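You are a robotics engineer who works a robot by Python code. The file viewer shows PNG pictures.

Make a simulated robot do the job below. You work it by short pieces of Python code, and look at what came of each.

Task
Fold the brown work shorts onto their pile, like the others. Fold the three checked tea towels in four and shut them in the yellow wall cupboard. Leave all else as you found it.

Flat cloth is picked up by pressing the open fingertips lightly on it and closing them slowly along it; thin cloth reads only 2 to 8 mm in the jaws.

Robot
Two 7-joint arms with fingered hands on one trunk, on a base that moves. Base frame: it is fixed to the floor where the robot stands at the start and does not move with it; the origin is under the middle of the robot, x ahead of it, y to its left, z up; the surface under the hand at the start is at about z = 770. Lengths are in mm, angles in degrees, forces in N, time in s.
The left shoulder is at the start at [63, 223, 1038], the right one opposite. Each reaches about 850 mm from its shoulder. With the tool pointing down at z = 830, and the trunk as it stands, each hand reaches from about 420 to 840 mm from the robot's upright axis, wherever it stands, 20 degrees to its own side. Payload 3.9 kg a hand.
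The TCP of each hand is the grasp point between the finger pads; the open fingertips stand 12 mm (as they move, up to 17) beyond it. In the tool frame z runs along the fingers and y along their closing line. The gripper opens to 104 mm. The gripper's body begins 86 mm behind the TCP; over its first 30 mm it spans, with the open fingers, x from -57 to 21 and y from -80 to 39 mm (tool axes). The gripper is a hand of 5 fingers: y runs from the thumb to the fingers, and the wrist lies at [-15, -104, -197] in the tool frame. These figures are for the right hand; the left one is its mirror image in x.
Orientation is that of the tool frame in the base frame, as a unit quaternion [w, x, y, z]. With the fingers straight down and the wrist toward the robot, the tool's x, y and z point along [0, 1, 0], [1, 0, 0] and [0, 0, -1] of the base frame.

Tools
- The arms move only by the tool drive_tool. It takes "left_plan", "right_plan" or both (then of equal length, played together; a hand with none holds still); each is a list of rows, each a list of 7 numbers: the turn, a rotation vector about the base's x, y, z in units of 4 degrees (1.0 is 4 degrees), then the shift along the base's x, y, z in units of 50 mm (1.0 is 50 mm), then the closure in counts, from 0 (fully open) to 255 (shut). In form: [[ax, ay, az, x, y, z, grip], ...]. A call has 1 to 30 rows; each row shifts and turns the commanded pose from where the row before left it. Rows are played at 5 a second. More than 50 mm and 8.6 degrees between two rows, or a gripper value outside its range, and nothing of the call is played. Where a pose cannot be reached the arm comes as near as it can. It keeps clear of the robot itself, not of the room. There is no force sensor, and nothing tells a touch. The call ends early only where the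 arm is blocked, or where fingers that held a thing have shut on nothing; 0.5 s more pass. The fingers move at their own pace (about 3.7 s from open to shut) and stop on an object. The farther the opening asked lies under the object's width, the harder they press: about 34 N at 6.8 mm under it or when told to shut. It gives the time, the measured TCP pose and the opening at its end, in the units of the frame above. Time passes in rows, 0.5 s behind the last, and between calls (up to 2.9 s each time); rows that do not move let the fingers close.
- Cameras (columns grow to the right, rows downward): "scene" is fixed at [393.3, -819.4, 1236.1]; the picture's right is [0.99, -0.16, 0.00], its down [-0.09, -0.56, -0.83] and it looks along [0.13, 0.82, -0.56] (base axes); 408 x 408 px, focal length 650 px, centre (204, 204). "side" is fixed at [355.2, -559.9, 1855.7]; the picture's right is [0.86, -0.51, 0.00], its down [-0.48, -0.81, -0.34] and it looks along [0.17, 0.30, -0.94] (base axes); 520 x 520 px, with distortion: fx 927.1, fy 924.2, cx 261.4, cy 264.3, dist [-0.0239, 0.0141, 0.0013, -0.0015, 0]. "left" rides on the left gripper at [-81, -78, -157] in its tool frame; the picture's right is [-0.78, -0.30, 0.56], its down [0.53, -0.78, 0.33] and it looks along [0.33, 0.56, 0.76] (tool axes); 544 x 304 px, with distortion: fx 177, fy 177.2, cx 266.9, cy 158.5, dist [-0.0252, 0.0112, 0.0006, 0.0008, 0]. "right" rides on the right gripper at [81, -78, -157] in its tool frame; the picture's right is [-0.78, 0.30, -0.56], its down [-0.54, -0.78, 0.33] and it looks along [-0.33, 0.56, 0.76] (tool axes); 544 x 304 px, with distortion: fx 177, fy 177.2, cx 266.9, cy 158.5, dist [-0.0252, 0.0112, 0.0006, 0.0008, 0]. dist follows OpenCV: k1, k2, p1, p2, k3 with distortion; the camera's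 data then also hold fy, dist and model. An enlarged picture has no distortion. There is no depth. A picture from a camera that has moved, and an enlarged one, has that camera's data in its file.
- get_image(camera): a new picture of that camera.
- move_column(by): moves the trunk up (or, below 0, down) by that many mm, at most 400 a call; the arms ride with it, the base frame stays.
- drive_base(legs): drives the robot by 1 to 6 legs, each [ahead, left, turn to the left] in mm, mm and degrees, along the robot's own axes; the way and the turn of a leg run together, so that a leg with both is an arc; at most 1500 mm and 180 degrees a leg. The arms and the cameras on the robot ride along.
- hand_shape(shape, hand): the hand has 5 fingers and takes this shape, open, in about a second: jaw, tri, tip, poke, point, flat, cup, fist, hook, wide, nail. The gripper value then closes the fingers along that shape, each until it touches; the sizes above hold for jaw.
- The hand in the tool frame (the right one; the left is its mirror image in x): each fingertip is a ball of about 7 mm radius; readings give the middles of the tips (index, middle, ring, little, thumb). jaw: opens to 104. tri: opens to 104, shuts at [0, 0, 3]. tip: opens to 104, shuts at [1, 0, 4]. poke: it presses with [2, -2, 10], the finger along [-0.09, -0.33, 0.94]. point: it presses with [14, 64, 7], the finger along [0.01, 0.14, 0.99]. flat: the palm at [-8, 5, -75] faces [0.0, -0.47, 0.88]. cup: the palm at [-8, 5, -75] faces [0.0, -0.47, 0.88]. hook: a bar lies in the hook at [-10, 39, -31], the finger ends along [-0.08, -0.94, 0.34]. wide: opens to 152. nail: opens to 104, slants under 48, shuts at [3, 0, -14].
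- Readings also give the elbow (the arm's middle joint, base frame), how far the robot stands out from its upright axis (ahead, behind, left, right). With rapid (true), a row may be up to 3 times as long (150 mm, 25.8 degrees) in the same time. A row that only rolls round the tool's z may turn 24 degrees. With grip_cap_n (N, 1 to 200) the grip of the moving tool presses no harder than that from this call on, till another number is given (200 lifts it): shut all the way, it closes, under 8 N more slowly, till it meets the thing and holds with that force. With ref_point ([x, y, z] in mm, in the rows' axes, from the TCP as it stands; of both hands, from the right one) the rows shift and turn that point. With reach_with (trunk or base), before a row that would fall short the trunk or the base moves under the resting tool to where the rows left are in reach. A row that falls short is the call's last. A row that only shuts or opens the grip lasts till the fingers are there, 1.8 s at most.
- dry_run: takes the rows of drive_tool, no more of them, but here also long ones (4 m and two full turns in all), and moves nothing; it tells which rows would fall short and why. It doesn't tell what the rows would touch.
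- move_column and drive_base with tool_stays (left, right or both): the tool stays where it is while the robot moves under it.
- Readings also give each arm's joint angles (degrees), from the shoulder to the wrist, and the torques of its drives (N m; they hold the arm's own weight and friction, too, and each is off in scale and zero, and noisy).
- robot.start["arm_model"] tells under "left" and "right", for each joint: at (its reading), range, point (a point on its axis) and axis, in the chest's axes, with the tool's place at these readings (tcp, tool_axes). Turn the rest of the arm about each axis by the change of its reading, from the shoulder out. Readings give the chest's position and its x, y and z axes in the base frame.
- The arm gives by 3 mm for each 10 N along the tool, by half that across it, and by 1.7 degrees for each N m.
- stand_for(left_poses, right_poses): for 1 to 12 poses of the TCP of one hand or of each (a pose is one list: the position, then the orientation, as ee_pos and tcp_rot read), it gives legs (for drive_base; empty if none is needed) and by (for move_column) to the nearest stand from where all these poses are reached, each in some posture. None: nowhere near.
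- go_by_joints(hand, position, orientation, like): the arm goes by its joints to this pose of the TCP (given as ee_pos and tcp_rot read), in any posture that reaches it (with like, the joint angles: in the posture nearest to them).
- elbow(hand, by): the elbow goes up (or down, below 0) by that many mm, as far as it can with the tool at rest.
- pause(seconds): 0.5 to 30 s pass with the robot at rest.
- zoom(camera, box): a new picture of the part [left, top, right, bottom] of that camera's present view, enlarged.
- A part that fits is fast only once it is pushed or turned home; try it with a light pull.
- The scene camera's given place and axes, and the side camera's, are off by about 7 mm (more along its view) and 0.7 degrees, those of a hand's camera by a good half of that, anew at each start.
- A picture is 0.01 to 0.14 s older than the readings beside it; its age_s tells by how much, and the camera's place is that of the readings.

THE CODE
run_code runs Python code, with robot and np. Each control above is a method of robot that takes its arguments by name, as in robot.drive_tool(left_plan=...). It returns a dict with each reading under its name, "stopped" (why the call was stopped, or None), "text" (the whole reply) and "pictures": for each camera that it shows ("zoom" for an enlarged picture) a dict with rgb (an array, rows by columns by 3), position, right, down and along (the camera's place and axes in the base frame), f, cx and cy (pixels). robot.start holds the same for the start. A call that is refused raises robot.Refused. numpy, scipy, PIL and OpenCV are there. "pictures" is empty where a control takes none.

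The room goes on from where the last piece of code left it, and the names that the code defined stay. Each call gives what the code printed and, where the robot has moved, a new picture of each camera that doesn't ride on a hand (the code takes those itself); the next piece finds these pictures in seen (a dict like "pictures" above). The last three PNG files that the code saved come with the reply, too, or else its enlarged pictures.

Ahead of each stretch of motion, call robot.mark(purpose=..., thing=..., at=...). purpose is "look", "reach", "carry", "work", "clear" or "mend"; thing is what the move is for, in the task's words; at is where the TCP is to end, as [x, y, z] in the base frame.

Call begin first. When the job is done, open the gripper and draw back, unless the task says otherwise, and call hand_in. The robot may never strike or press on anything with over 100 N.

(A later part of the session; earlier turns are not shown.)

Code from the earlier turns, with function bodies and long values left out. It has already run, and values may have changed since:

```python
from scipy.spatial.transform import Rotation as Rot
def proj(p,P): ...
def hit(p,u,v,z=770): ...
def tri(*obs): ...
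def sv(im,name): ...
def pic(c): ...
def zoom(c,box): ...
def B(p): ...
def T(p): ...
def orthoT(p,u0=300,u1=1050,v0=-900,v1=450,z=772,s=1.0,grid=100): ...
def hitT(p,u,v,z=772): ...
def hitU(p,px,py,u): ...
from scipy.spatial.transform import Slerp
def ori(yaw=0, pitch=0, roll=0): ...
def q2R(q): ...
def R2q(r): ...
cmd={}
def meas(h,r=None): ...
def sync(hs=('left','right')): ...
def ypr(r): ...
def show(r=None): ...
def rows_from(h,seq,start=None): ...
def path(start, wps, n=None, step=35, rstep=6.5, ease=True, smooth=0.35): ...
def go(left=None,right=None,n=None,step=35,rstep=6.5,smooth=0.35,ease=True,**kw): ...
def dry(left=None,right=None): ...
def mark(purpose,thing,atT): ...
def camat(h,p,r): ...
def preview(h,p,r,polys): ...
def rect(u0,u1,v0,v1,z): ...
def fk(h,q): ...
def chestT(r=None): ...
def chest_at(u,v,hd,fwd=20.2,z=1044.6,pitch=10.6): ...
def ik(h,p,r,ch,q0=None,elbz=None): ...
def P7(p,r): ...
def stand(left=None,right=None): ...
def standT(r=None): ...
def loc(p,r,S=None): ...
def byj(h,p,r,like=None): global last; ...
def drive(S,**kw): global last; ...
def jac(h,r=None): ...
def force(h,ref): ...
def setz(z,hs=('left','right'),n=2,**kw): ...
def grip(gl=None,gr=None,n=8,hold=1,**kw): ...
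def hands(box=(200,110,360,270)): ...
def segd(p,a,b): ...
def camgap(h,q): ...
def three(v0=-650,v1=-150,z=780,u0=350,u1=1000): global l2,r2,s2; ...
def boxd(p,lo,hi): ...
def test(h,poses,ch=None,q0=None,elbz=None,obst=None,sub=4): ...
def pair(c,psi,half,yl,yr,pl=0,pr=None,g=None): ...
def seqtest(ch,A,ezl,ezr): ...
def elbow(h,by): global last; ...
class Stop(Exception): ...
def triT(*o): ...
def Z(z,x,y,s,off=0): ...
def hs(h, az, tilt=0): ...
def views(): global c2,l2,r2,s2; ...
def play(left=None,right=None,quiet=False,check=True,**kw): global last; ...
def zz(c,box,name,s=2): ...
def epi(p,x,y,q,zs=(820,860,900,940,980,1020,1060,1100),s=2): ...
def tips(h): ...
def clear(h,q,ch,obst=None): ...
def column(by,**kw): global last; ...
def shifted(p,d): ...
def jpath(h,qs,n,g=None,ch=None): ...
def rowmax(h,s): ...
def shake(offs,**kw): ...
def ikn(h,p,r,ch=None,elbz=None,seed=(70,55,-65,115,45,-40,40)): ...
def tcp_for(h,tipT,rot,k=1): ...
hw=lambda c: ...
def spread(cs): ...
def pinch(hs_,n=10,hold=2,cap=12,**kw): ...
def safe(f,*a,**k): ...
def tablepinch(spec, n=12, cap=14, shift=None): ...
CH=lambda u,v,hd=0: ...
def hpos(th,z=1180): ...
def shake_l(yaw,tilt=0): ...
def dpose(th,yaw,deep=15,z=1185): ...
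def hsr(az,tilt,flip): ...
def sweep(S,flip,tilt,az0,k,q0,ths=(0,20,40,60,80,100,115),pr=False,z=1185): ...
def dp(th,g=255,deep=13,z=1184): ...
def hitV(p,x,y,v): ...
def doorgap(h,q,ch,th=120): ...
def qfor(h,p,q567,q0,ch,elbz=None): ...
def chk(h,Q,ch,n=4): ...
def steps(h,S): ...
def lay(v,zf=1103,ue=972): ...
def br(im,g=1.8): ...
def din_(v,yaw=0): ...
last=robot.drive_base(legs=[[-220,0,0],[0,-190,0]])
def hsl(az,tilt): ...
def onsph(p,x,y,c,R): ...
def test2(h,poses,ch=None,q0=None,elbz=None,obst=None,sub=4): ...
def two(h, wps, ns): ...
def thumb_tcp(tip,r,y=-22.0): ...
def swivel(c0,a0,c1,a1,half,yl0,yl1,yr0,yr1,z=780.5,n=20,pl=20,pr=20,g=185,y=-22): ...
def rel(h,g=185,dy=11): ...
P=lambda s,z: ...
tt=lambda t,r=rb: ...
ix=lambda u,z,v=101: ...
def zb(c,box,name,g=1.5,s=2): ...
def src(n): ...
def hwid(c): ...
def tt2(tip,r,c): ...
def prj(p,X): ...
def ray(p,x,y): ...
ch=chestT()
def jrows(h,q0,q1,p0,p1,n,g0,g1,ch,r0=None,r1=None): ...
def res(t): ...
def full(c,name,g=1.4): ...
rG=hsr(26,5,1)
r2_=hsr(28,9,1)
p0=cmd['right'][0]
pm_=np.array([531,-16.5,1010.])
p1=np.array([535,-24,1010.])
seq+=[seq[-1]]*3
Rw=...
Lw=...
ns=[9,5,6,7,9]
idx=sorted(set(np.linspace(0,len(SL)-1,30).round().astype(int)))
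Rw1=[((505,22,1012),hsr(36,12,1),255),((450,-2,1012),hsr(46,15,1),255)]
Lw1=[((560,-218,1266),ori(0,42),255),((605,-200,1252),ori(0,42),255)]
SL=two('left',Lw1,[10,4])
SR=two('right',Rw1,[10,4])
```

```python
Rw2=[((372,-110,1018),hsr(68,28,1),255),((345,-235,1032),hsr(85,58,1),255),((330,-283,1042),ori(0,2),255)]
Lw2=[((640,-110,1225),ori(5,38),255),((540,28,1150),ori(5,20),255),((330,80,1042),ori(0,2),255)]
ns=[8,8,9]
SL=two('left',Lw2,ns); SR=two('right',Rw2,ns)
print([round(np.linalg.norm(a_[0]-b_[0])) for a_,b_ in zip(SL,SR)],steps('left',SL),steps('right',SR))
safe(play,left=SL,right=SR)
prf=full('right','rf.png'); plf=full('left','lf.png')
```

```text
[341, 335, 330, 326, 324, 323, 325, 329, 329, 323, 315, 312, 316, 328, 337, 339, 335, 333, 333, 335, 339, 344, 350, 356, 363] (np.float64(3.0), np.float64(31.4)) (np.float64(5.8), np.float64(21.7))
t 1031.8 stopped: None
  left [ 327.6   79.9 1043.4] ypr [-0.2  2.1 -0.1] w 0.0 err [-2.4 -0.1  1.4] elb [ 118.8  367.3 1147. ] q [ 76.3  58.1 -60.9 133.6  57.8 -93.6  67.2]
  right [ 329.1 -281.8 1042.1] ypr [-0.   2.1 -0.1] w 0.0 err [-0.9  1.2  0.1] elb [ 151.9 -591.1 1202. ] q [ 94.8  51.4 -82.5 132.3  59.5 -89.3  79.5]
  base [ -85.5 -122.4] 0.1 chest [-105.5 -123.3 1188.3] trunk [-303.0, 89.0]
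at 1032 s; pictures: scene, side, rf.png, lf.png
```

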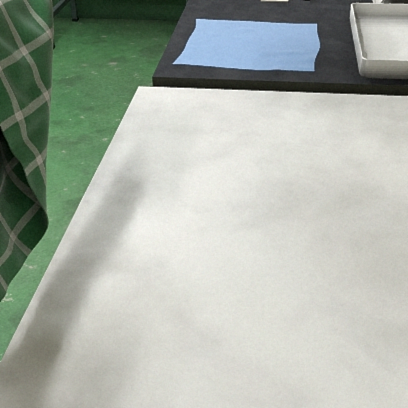

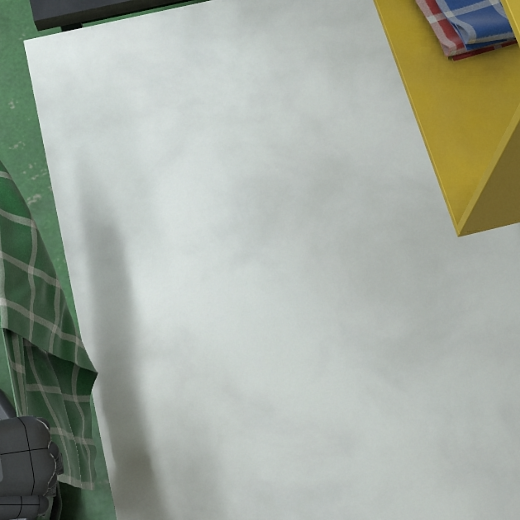

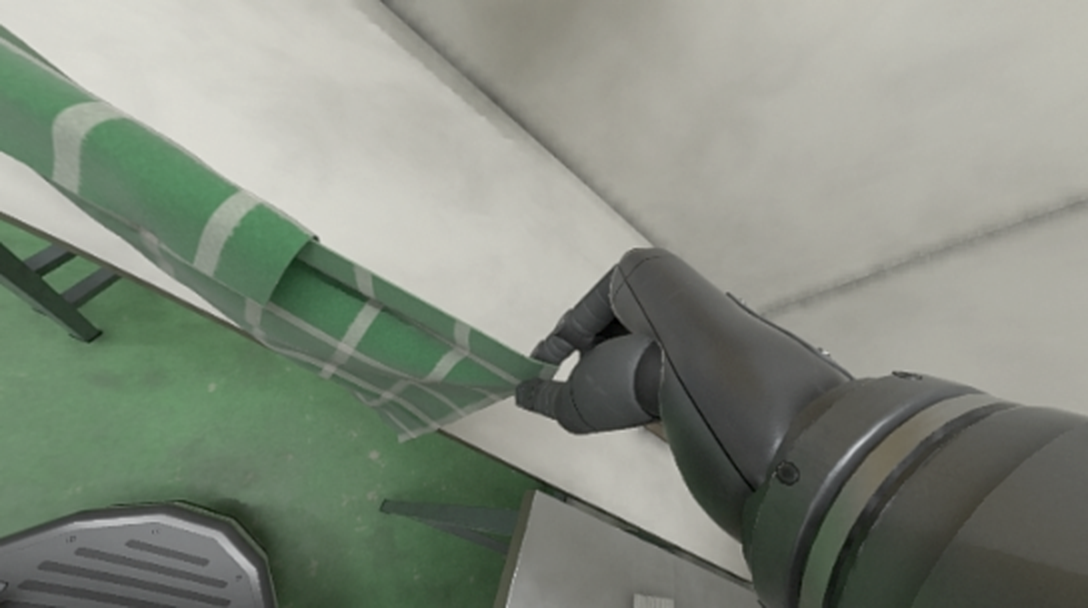

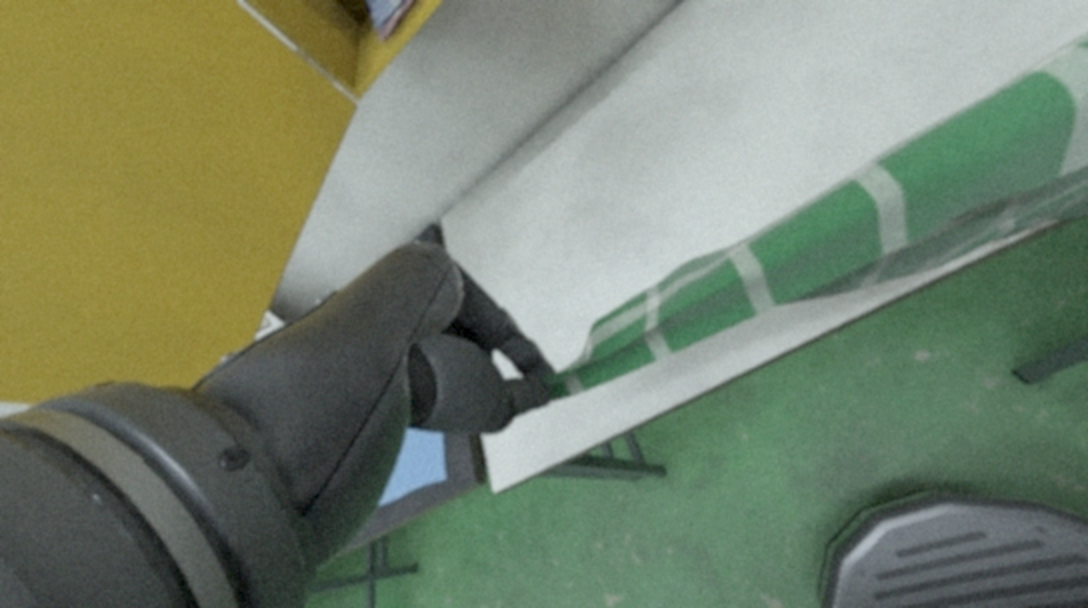

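```python
def shake(h,v):
    r=ori(0,2)
    return [((345,v,1080),r,255),((360,v,1200),ori(0,6),255),((345,v,1075),r,255),((335,v,1020),r,255),((335,v,1020),r,255)]
SL=[(np.array(p,float),r,g) for p,r,g in shake('left',75)]; SR=[(np.array(p,float),r,g) for p,r,g in shake('right',-279)]
test2('left',SL); test2('right',SR)
print(robot.dry_run(left_plan=rows_from('left',SL),right_plan=rows_from('right',SR))['text'])
ps=zb('side',[0,150,130,520],'s.png',g=1.5)
```

```text
   l [ 345.   75. 1080.] e 0.0 q [ 82.  54. -59. 128.  62. -97.  65.] elb [ 141.  355. 1160.] cam 107 cup/table [365 328] door 195
   l [ 360.   75. 1200.] e 0.0 q [  96.   47.  -54.  118.   70. -106.   59.] elb [ 167.  332. 1216.] cam 107 cup/table [353 355] door 168
   l [ 345.   75. 1075.] e 0.0 q [ 81.  54. -60. 128.  61. -97.  65.] elb [ 140.  356. 1158.] cam 107 cup/table [359 347] door 174
   l [ 335.   75. 1020.] e 0.0 q [ 74.  57. -64. 133.  53. -92.  68.] elb [ 123.  365. 1135.] cam 107 cup/table [365 295] door 197
   l [ 335.   75. 1020.] e 0.0 q [ 74.  57. -64. 133.  53. -92.  68.] elb [ 123.  365. 1135.] cam 107 cup/table [369 295] door 201
   r [ 345. -279. 1080.] e 0.0 q [ 99.  50. -80. 127.  65. -90.  75.] elb [ 157. -582. 1219.] cam 107 cup/table [371 318] door 504
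   r [ 360. -279. 1200.] e 0.0 q [111.  46. -73. 117.  75. -97.  68.] elb [ 161. -565. 1273.] cam 107 cup/table [363 332] door 502
   r [ 345. -279. 1075.] e 0.0 q [ 98.  50. -80. 127.  64. -90.  76.] elb [ 157. -583. 1217.] cam 107 cup/table [365 327] door 503
   r [ 335. -279. 1020.] e 0.0 q [ 92.  51. -84. 131.  55. -87.  80.] elb [ 153. -588. 1191.] cam 107 cup/table [374 289] door 506
   r [ 335. -279. 1020.] e 0.0 q [ 92.  51. -84. 131.  55. -87.  80.] elb [ 153. -588. 1191.] cam 107 cup/table [381 289] door 509
every row is in reach
left fingertips at the last pose, as now bent (base frame): [[345.0, -23.0, 1017.0], [340.0, -10.0, 1078.0], [343.0, 6.0, 1086.0], [344.0, 18.0, 1091.0], [339.0, -14.0, 1017.0]]
right fingertips at the last pose, as now bent (base frame): [[248.0, -360.0, 1016.0], [238.0, -367.0, 1078.0], [230.0, -383.0, 1086.0], [226.0, -394.0, 1091.0], [235.0, -360.0, 1016.0]]
at 1035 s; pictures: scene, side, s.png
```

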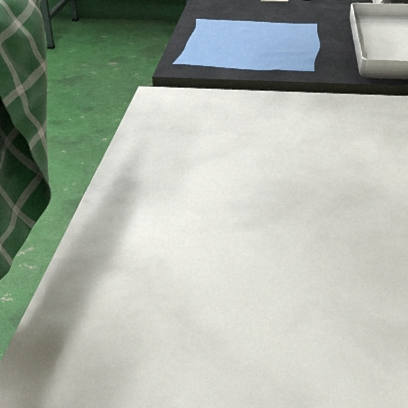

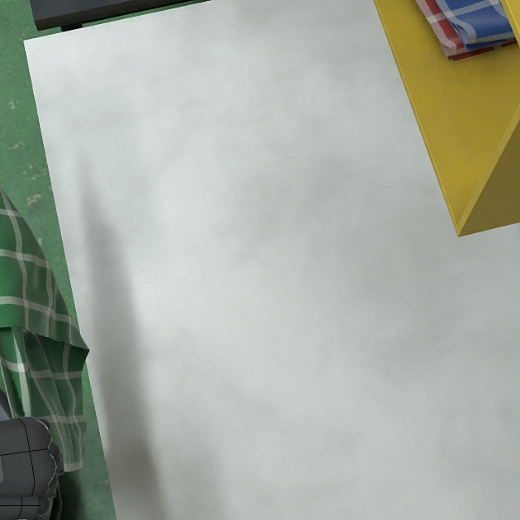

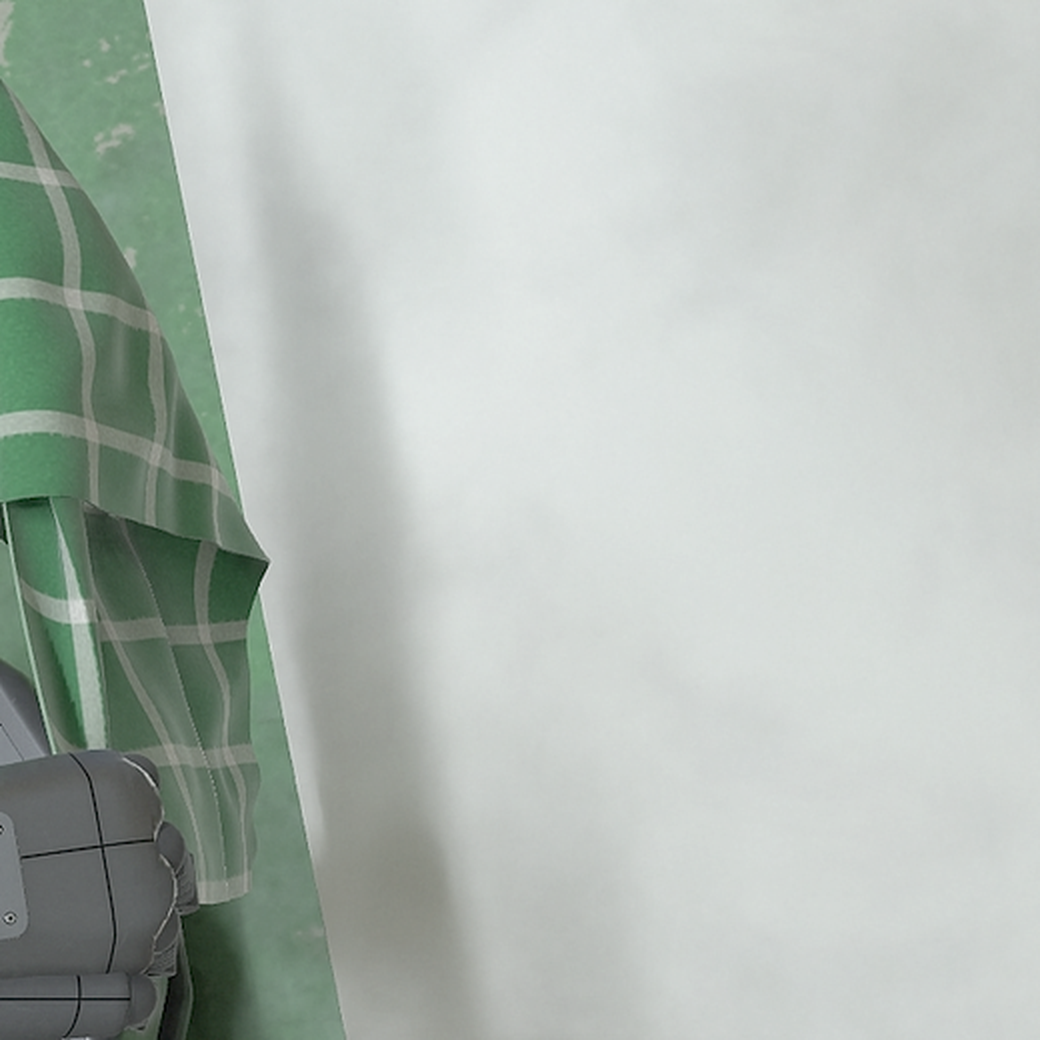

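```python
mark('work','green tea towel: shake it out',(333,-279,1030))
def shake(v):
    r=ori(0,2)
    return [(np.array(p,float),r,255) for p in ((335,v,1075),(345,v,1205),(338,v,1075),(333,v,1030),(333,v,1030),(333,v,1030))]
safe(play,left=shake(76),right=shake(-279),rapid=True)
prf=full('right','rf.png'); plf=full('left','lf.png')
```

```text
t 1037.4 stopped: None
  left [ 332.4   76.8 1030.7] ypr [0.  1.9 0. ] w 0.0 err [-0.6  0.8  0.7] elb [ 121.3  366.  1144. ] q [ 76.1  57.6 -63.3 133.   55.7 -92.3  68. ]
  right [ 332.2 -278.9 1030.1] ypr [-0.2  2.1 -0.1] w 0.0 err [-0.8  0.1  0.1] elb [ 155.2 -588.  1199. ] q [ 94.5  50.8 -84.7 132.   57.6 -88.1  80.6]
  base [ -85.6 -122.4] 0.1 chest [-105.3 -123.5 1187.3] trunk [-303.0, 89.0]
at 1038 s; pictures: scene, side, rf.png, lf.png
```

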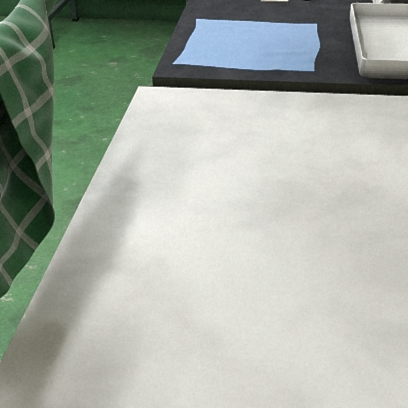

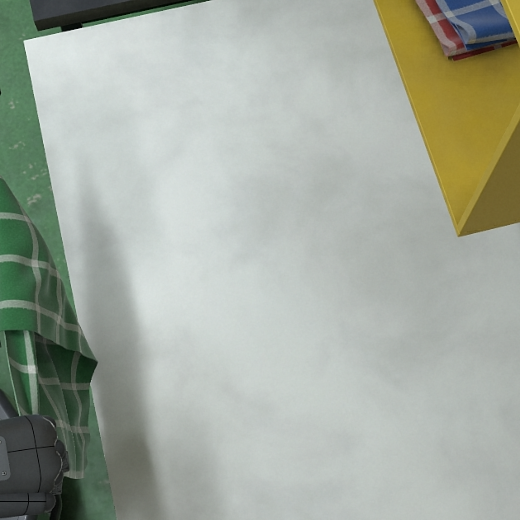

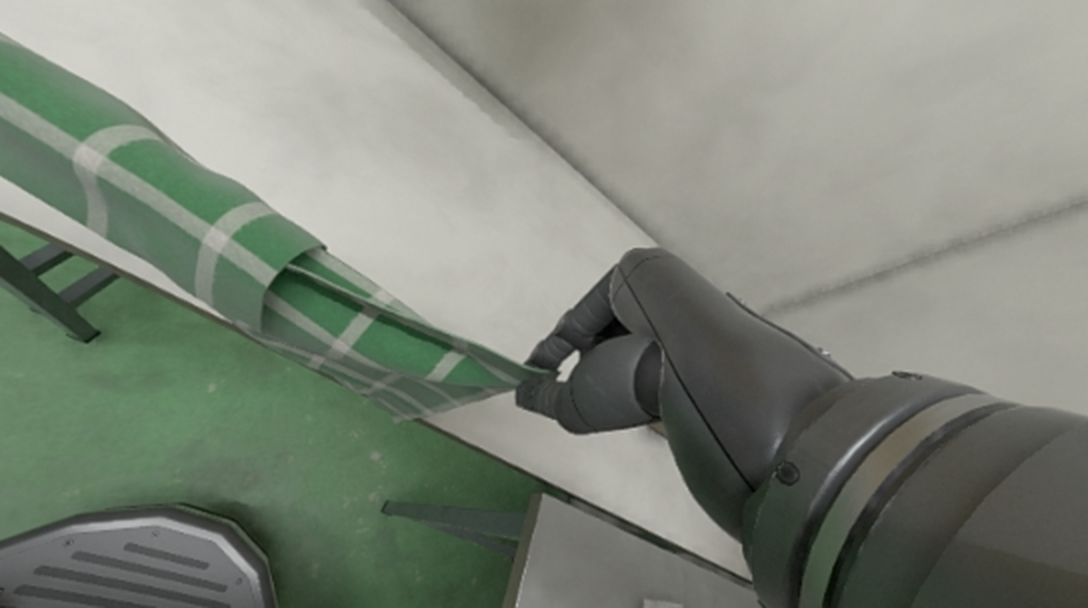

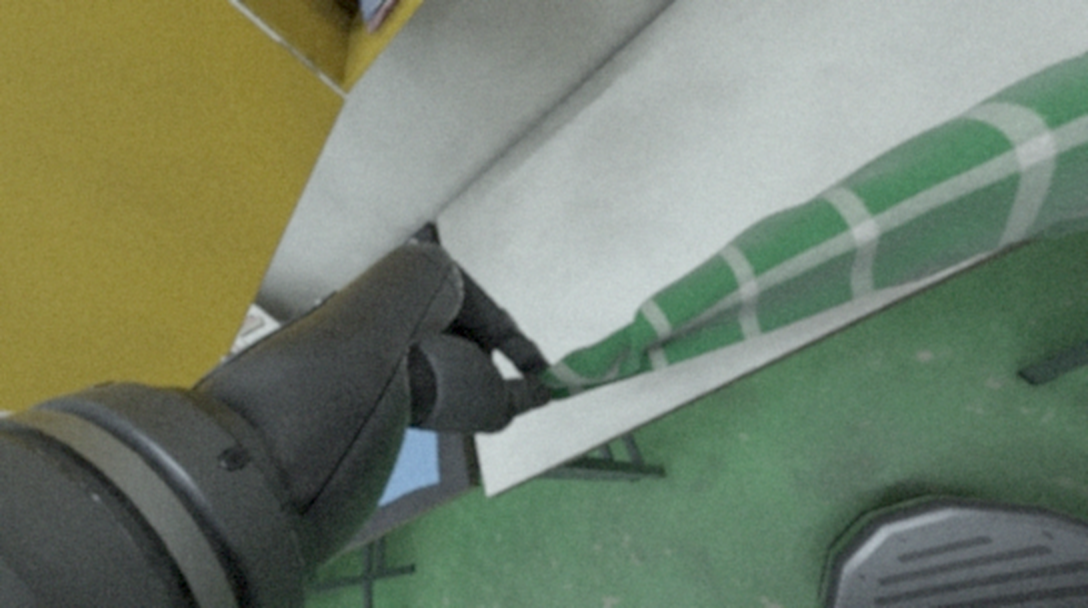

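```python
Lw=[((340,55,1000),ori(-5,4,-22),255),((345,0,985),ori(-10,5,-45),255)]
Rw=[((350,-255,1180),ori(6,16),255),((375,-150,1310),ori(15,32),255)]
SL=two('left',Lw,[6,6]); SR=two('right',Rw,[6,6])
print([round(np.linalg.norm(a_[0]-b_[0])) for a_,b_ in zip(SL,SR)],steps('left',SL),steps('right',SR))
test2('left',Lw); test2('right',Rw)
mark('mend','green tea towel: let the draped corner slide off',(375,-150,1310))
safe(play,left=SL,right=SR)
prf=full('right','rf.png'); plf=full('left','lf.png')
```

```text
[351, 347, 345, 345, 349, 350, 347, 342, 343, 347, 353, 359] (np.float64(5.2), np.float64(11.8)) (np.float64(4.1), np.float64(35.5))
   l [ 340.   55. 1000.] e 0.0 q [ 63.  68. -60. 131.  58. -60.  68.] elb [  62.  398. 1126.] cam 107 cup/table [362 261] door 182
   l [345.   0. 985.] e 0.0 q [ 53.  66. -61. 124.  65. -34.  66.] elb [  56.  394. 1100.] cam 107 cup/table [352 218] door 176
   r [ 350. -255. 1180.] e 0.0 q [108.  48. -74. 128.  65. -90.  72.] elb [ 156. -575. 1259.] cam 107 cup/table [383 326] door 510
   r [ 375. -150. 1310.] e 0.0 q [117.  31. -71. 115.  59. -86.  69.] elb [ 191. -499. 1319.] cam 107 cup/table [371 344] door 412
t 1041.5 stopped: None
  left [344.3   0.7 985.3] ypr [ -9.8   5.  -45. ] w 0.0 err [-0.7  0.7  0.3] elb [  52.4  391.9 1101. ] q [ 51.1  66.4 -59.2 124.3  65.3 -34.7  65.7]
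  right [ 374.3 -149.5 1309.9] ypr [15.  31.8  0.2] w 0.0 err [-0.7  0.5 -0.1] elb [ 191.3 -500.6 1320. ] q [117.4  31.1 -70.7 115.   59.1 -85.9  69.5]
  base [ -85.5 -122.4] 0.1 chest [-105.6 -122.7 1188.9] trunk [-303.0, 89.0]
at 1042 s; pictures: scene, side, rf.png, lf.png
```

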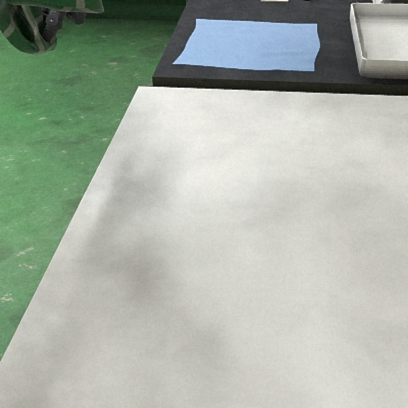

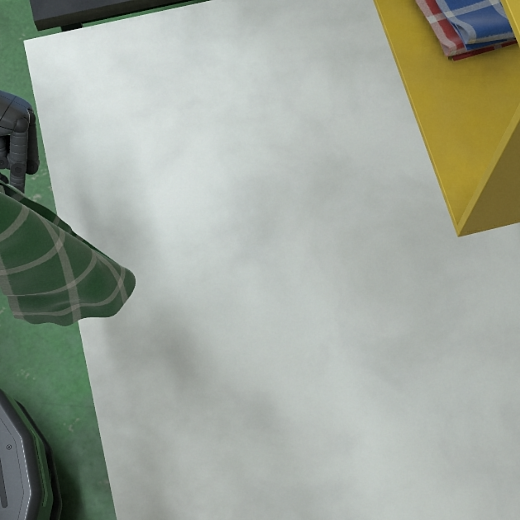

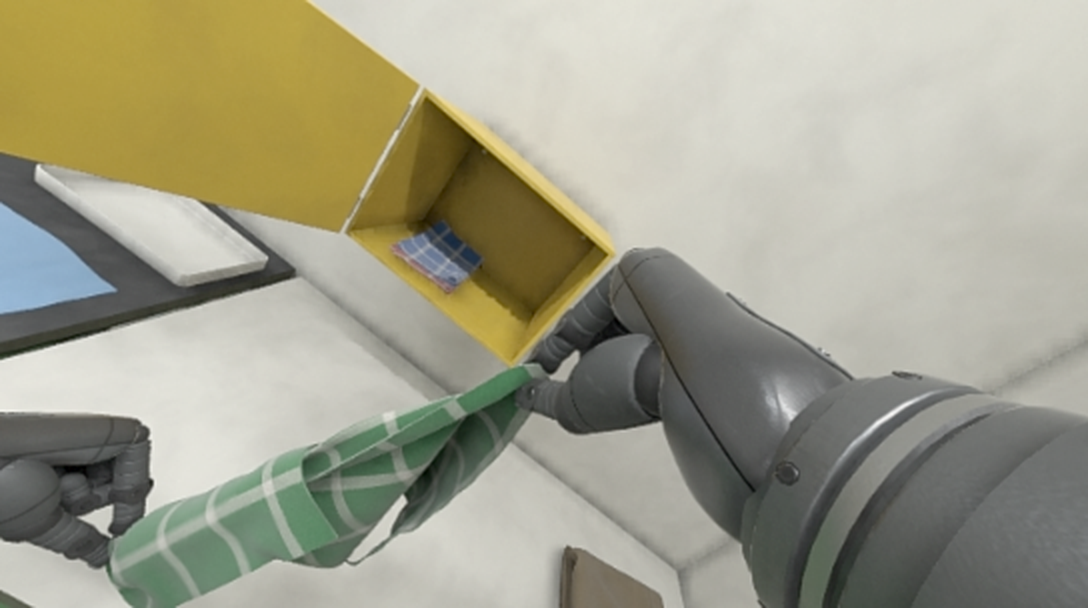

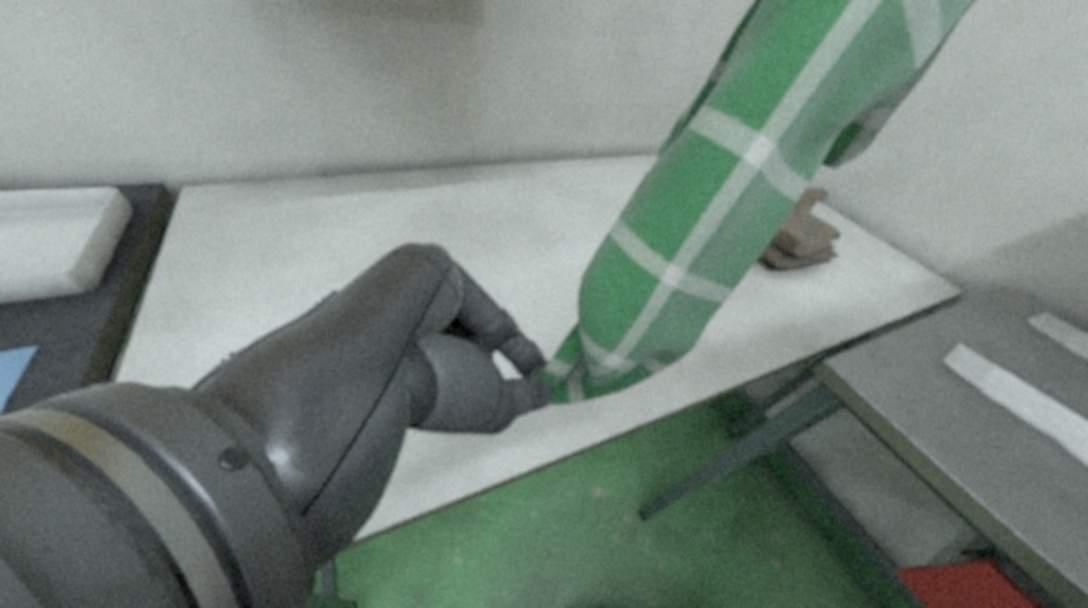

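```python
p,r,_=cmd['left']
SL=[(p,r,255-105*i/4) for i in range(1,5)]
SL+=path(SL[-1],[((355,50,975),hsl(-95,35),150),((375,85,945),hsl(-102,22),150)],12)
Rw=[((390,-135,1292),ori(60,34),255),((388,-125,1272),ori(105,38),255)]
SR=[cmd['right']]*2+path(cmd['right'],Rw,16)
print(steps('left',SL),steps('right',SR))
test2('left',SL[7::4]); test2('right',Rw,sub=6)
print(robot.dry_run(left_plan=rows_from('left',SL+[SL[-1]]*2),right_plan=rows_from('right',SR))['text'])
```

```text
(np.float64(2.8), np.float64(11.2)) (np.float64(7.6), np.float64(4.5))
   l [352.  33. 977.] e 0.0 q [ 48.  70. -59. 118.  86. -26.  49.] elb [  33.  405. 1107.] cam 107 cup/table [346 201] door 137
   l [365.  68. 960.] e 0.0 q [ 34.  67. -46. 105. 123. -32.  11.] elb [  21.  399. 1076.] cam 107 cup/table [333 167] door 91
   l [375.  85. 945.] e 0.0 q [ 29.  61. -39.  94. 134. -42.  -3.] elb [  26.  383. 1044.] cam 107 cup/table [326 142] door 81
   r [ 390. -135. 1292.] e 0.0 q [ 97.  39. -58. 102.  94. -53.   9.] elb [ 195. -538. 1226.] cam 107 cup/table [317 332] door 393
   r [ 388. -125. 1272.] e 0.0 q [ 88.  20. -43.  66. 130. -84. -48.] elb [ 246. -442. 1183.] cam 83 cup/table [257 295] door 378
every row is in reach
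left fingertips at the last pose, as now bent (base frame): [[383.0, -26.0, 946.0], [408.0, 30.0, 959.0], [413.0, 43.0, 947.0], [416.0, 52.0, 938.0], [379.0, -19.0, 939.0]]
right fingertips at the last pose, as now bent (base frame): [[336.0, -223.0, 1271.0], [345.0, -265.0, 1316.0], [362.0, -273.0, 1321.0], [374.0, -277.0, 1324.0], [340.0, -232.0, 1263.0]]
at 1045 s; pictures: scene, side
```

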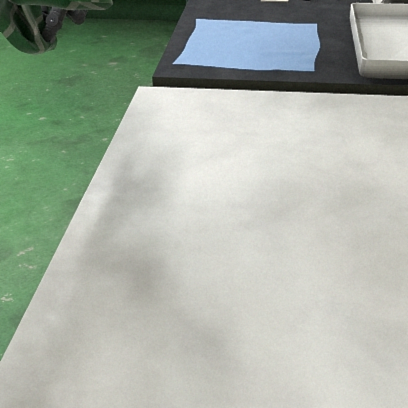

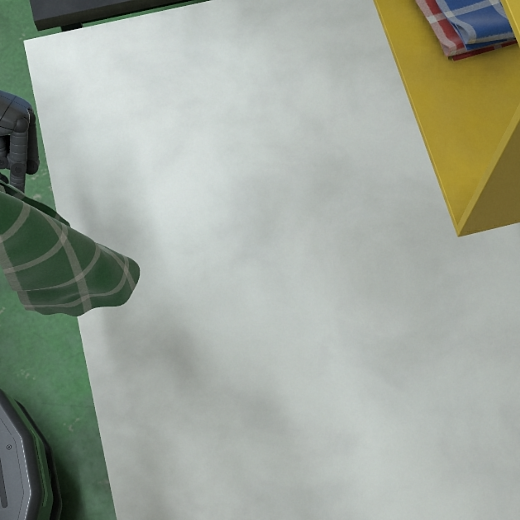

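```python
mark('mend','green tea towel: let the twisted corner go and hang free',(370,65,950))
p,r,_=cmd['left']
SL=[(p,r,255-105*i/4) for i in range(1,5)]
SL+=path(SL[-1],[((352,45,975),hsl(-95,35),150),((368,65,948),hsl(-100,22),150)],12)
safe(play,left=SL,right=SR)
prf=full('right','rf.png'); plf=full('left','lf.png'); pcf=full('scene','cf.png')
```

```text
t 1049.8 stopped: None
  left [367.2  65.6 948.1] ypr [ -9.6  -0.4 -68.2] w 42.5 err [-0.8  0.6  0.1] elb [  22.2  388.4 1060. ] q [ 30.9  64.5 -44.7  99.8 136.8 -34.   -2.1]
  right [ 387.4 -124.4 1272.3] ypr [105.2  38.1   0.2] w 0.0 err [-0.6  0.6  0.3] elb [ 244.6 -450.8 1189. ] q [ 89.6  20.9 -46.9  66.  132.7 -82.7 -48.5]
  base [ -85.5 -122.4] 0.1 chest [-104.5 -122.3 1187.7] trunk [-303.0, 89.0]
at 1051 s; pictures: scene, side, rf.png, lf.png, cf.png
```

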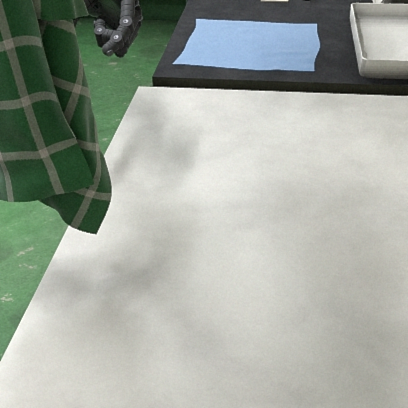

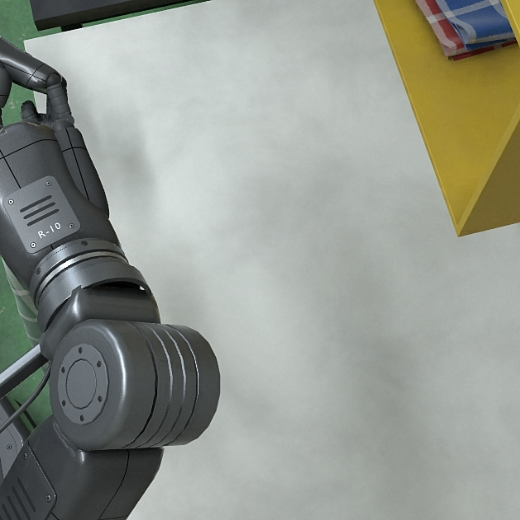

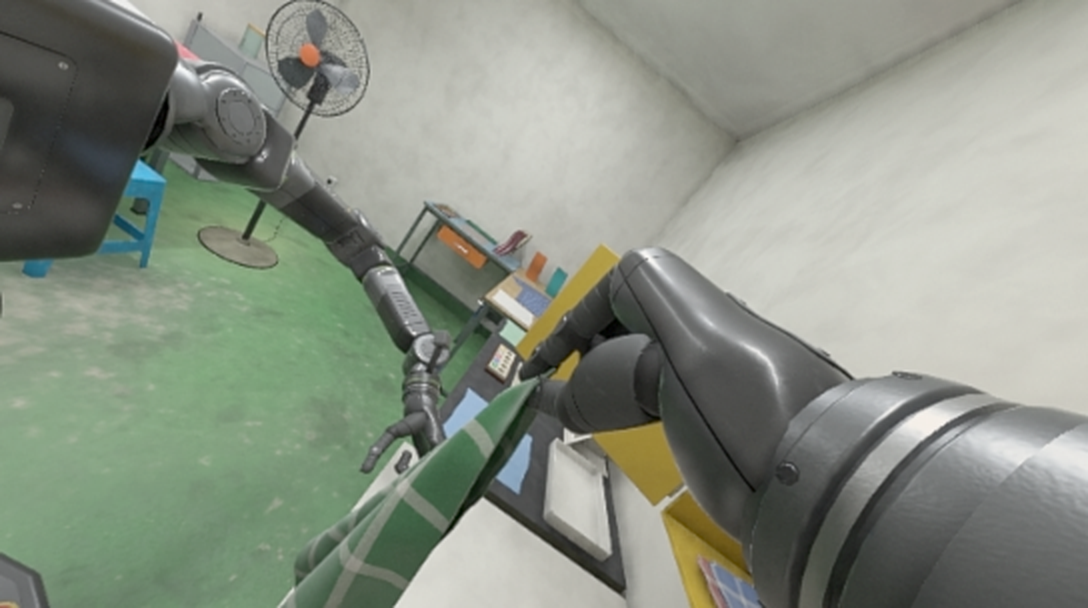

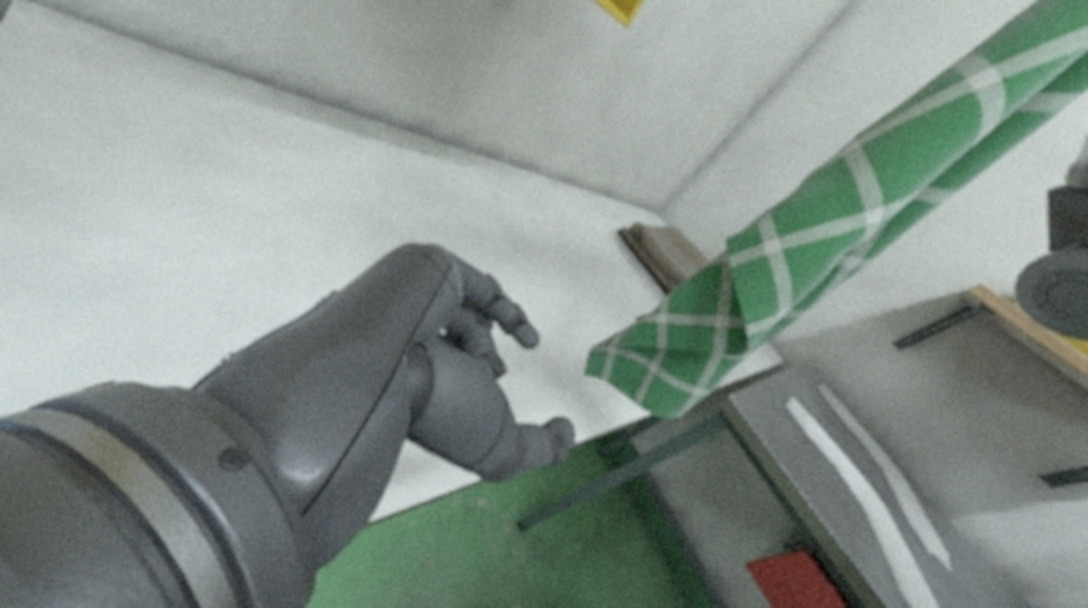

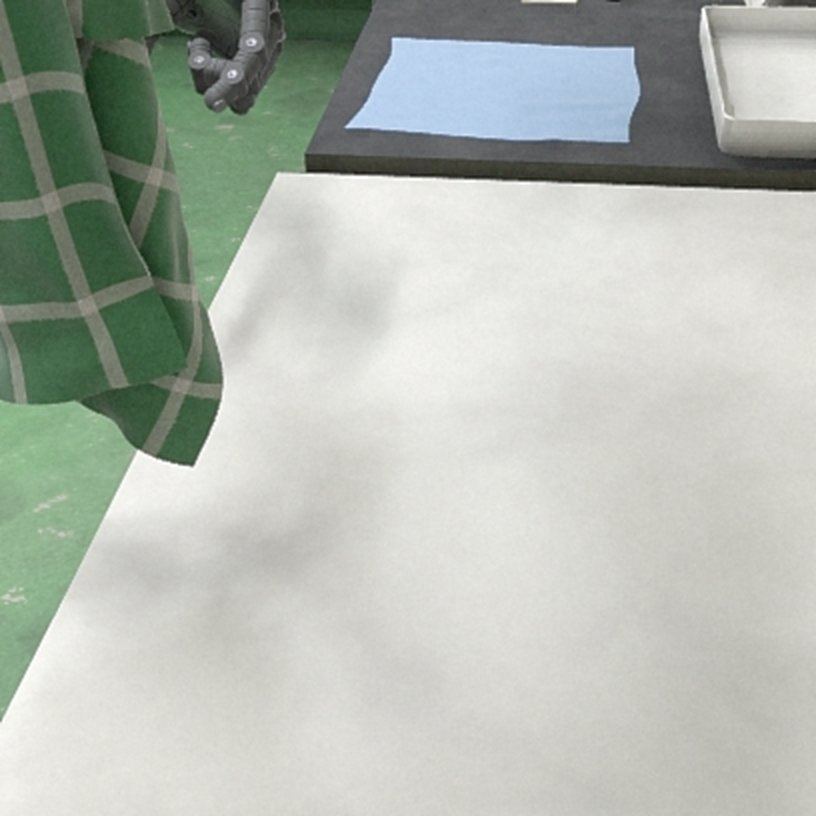

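```python
pc=zb('scene',[0,0,170,250],'c.png',g=1.7,s=3)
pl=zb('left',[280,0,544,220],'l.png',g=1.5)
pr=zb('right',[120,170,300,304],'z.png',g=1.6)
```

```text
at 1054 s; pictures: c.png, l.png, z.png
```

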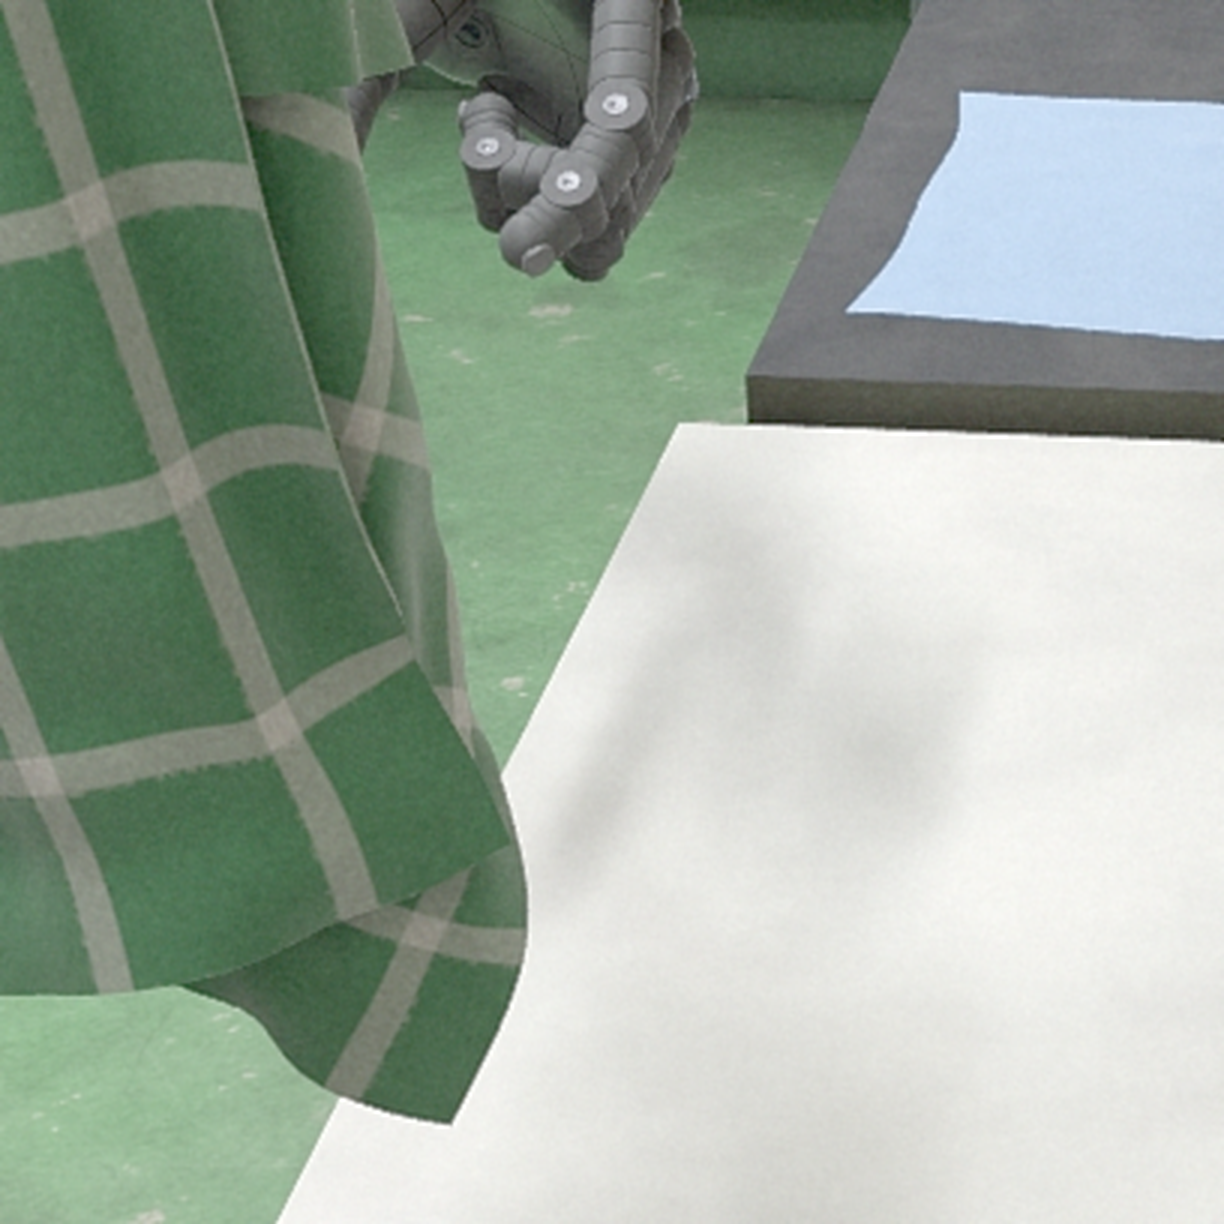

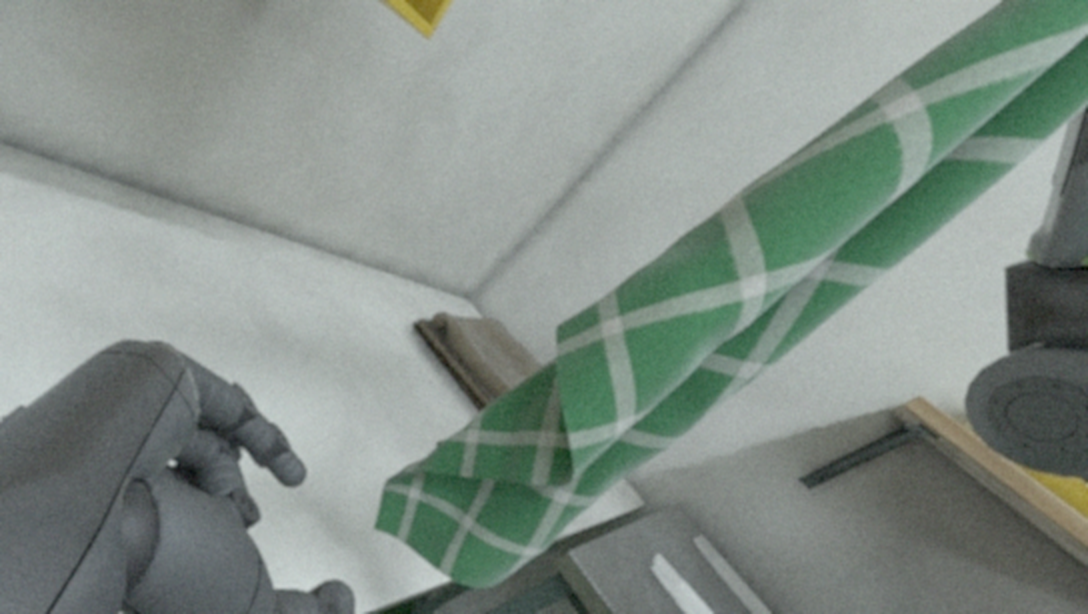

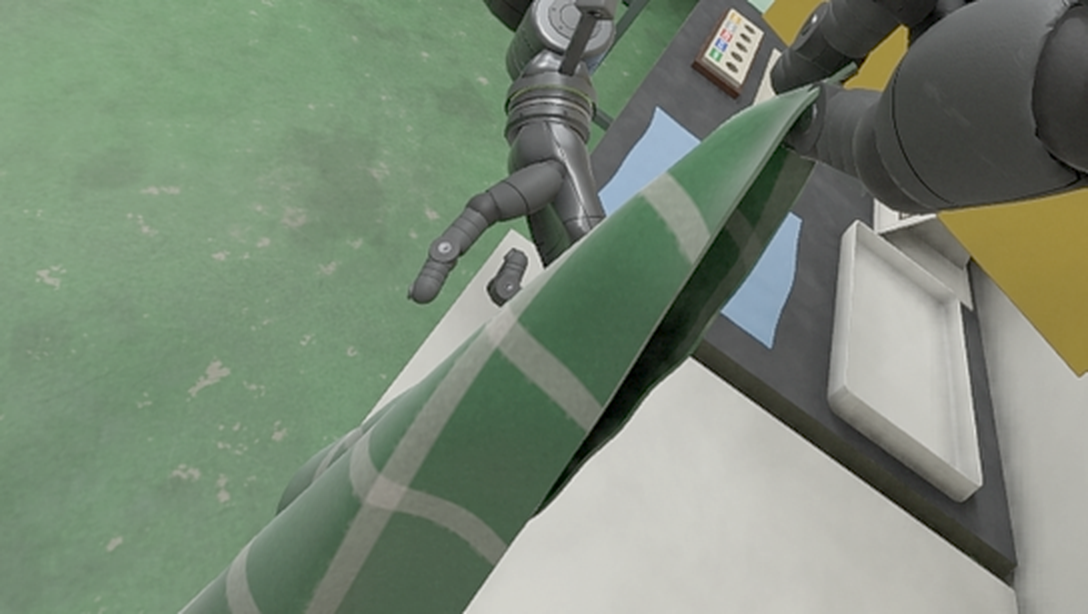

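```python
pin=tips('right')[[0,4]].mean(0); print(pin)
print('C',triT((pc,452/3,1124/3),(pl,376/2,528/2)))
for v in (-130,-145,-160,-175): 
    X=hitV(pc,505/3,848/3,v); print('D',X,round(np.linalg.norm(X-pin)))
for tgt in (((520,-110,1290),ori(-25,35),255),((540,-110,1280),ori(-30,25),255),((540,-110,1280),ori(-40,35),255)):
    Rw=[((450,-125,1280),ori(50,34),255),tgt]
    test2('right',Rw,sub=6)
    print('   ',robot.dry_run(right_plan=rows_from('right',path(cmd['right'],Rw,24)))['text'].split('\n')[0][:220])
for az,rl in ((0,-45),(20,-45),(-20,-60),(20,-30)):
    r_=ori(az,0)*Rot.identity()
    r_=Rot.from_euler('z',az,degrees=True)*Rot.from_euler('x',rl,degrees=True)*ori(0,70)
    q_,e,pts=ik('left',(500,-70,925),r_,ch,[30,10,-50,90,-20,-70,120],elbz=930); print(az,rl,q_.round(),round(e,1),pts[3].round(),'y',r_.apply([0,1,0]).round(2),'cam',(np.array([500,-70,925])+r_.apply([-81,-78,-157])).round())
```

```text
[ 388.5 -123.6 1268. ]
C (array([ 416.2, -136.6,  821.2]), [3.6, 3.6])
D [ 436.2 -130.   889.8] 381
D [ 440.8 -145.   899.3] 373
D [ 445.5 -160.   908.8] 366
D [ 450.1 -175.   918.2] 359
   r [ 450. -125. 1280.] e 0.0 q [ 99.  35. -64.  96.  81. -51.  18.] elb [ 210. -516. 1233.] cam 95 cup/table [265 303] door 355
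   r [ 520. -110. 1290.] e 0.0 q [ 113.   -2.  -81.   69.   33. -103.   79.] elb [ 238. -315. 1309.] cam 107 cup/table [235 338] door 233
    every row is in reach
   r [ 450. -125. 1280.] e 0.0 q [ 99.  35. -64.  96.  81. -51.  18.] elb [ 210. -516. 1233.] cam 95 cup/table [265 303] door 355
   r [ 540. -110. 1280.] e 0.0 q [ 115.   -8.  -82.   50.   42. -100.   75.] elb [ 229. -279. 1317.] cam 107 cup/table [201 340] door 211
    every row is in reach
   r [ 450. -125. 1280.] e 0.0 q [ 99.  35. -64.  96.  81. -51.  18.] elb [ 210. -516. 1233.] cam 95 cup/table [265 303] door 355
   r [ 540. -110. 1280.] e 0.0 q [ 113.  -14.  -84.   45.   29. -106.   80.] elb [ 225. -243. 1301.] cam 107 cup/table [208 339] door 183
    every row is in reach
0 -45 [ 37.  17. -69.  86. -65. -75. 144.] 0.0 [123. 176. 930.] y [0.3 0.7 0.7] cam [ 326. -141.  968.]
20 -45 [ 39.   3. -68.  72. -66. -93. 140.] 0.0 [138. 100. 930.] y [0.1 0.7 0.7] cam [ 361. -196.  968.]
-20 -60 [ 32.  25. -61.  91. -65. -50. 163.] 0.0 [ 98. 223. 930.] y [0.6 0.7 0.5] cam [317. -64. 985.]
20 -30 [ 39.   5. -70.  74. -68. -91. 125.] 0.0 [138. 110. 930.] y [0.2 0.6 0.8] cam [ 364. -205.  949.]
at 1054 s; pictures: scene, side
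```

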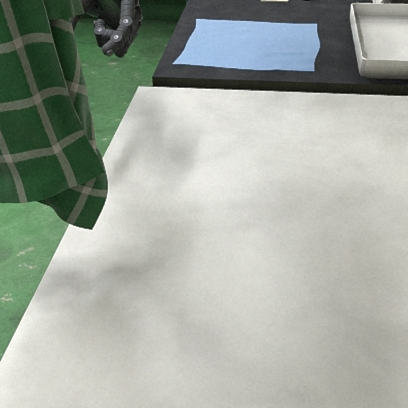

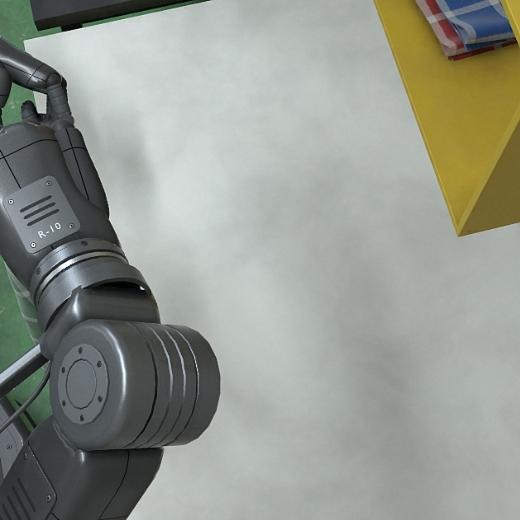

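```python
def lrol(az,rl,p=70): return Rot.from_euler('z',az,degrees=True)*Rot.from_euler('x',rl,degrees=True)*ori(0,p)
rL=lrol(-5,-45); pL=np.array([385,-30,945.])
qL,e,pts=ik('left',pL,rL,ch,[30,25,-65,110,-55,-80,140],elbz=950); print(qL.round(),e,pts[3])
q0=np.array(last['left_joint angles']); n=24
SL=jrows('left',q0,qL,cmd['left'][0],pL,n,150,150,ch,cmd['left'][1],rL)
Rw=[((470,-125,1295),ori(50,34),255),((540,-115,1310),ori(-35,30),255)]
SR=two('right',Rw,[10,14])
print(steps('left',SL),steps('right',SR))
test2('left',SL[3::4]); test2('right',Rw)
print(robot.dry_run(left_plan=rows_from('left',SL),right_plan=rows_from('right',SR))['text'])
print([np.round(x[0]+x[1].apply([-81,-78,-157])) for x in SL[3::4]])
```

```text
[ 34.  34. -81. 114. -65. -85. 141.] 0.0002324786479047829 [ 86.2 268.8 949.5]
(np.float64(8.6), np.float64(5.4)) (np.float64(8.2), np.float64(10.3))
   l [370.  54. 948.] e 0.0 q [ 49.  62. -57.  98. 118. -46.  20.] elb [  67.  384. 1080.] cam 107 cup/table [312 149] door 64
   l [373.  38. 947.] e 0.0 q [ 65.  56. -66. 100.  95. -62.  45.] elb [ 118.  363. 1104.] cam 107 cup/table [294 170] door 68
   l [376.  18. 946.] e 0.0 q [ 75.  47. -74. 111.  64. -79.  76.] elb [ 163.  330. 1122.] cam 107 cup/table [296 196] door 121
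   l [380.  -3. 946.] e 0.0 q [ 70.  40. -83. 127.  22. -96. 105.] elb [ 183.  296. 1092.] cam 107 cup/table [318 209] door 155
   l [383. -19. 945.] e 0.0 q [  60.   36.  -96.  127.  -25. -101.  126.] elb [ 168.  280. 1037.] cam 107 cup/table [368 177] door 161
   l [385. -30. 945.] e 0.0 q [  53.   34. -103.  114.  -55. -101.  150.] elb [ 154.  267. 1004.] cam 107 cup/table [406 136] door 187
   r [ 470. -125. 1295.] e 0.0 q [100.  32. -63.  90.  84. -52.  13.] elb [ 216. -502. 1240.] cam 98 cup/table [248 307] door 345
   r [ 540. -115. 1310.] e 0.0 q [ 117.  -12.  -82.   44.   37. -102.   74.] elb [ 219. -256. 1326.] cam 107 cup/table [208 345] door 206
every row is in reach
left fingertips at the last pose, as now bent (base frame): [[380.0, -123.0, 963.0], [324.0, -104.0, 948.0], [320.0, -90.0, 936.0], [317.0, -80.0, 929.0], [347.0, -150.0, 925.0]]
right fingertips at the last pose, as now bent (base frame): [[491.0, -262.0, 1307.0], [461.0, -241.0, 1359.0], [444.0, -247.0, 1365.0], [432.0, -252.0, 1368.0], [481.0, -260.0, 1304.0]]
[array([ 348.,  154., 1111.]), array([ 374.,   76., 1137.]), array([ 354.,  -27., 1133.]), array([ 292.,  -87., 1095.]), array([ 235.,  -96., 1043.]), array([205., -86., 988.])]
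at 1054 s; pictures: scene, side
```

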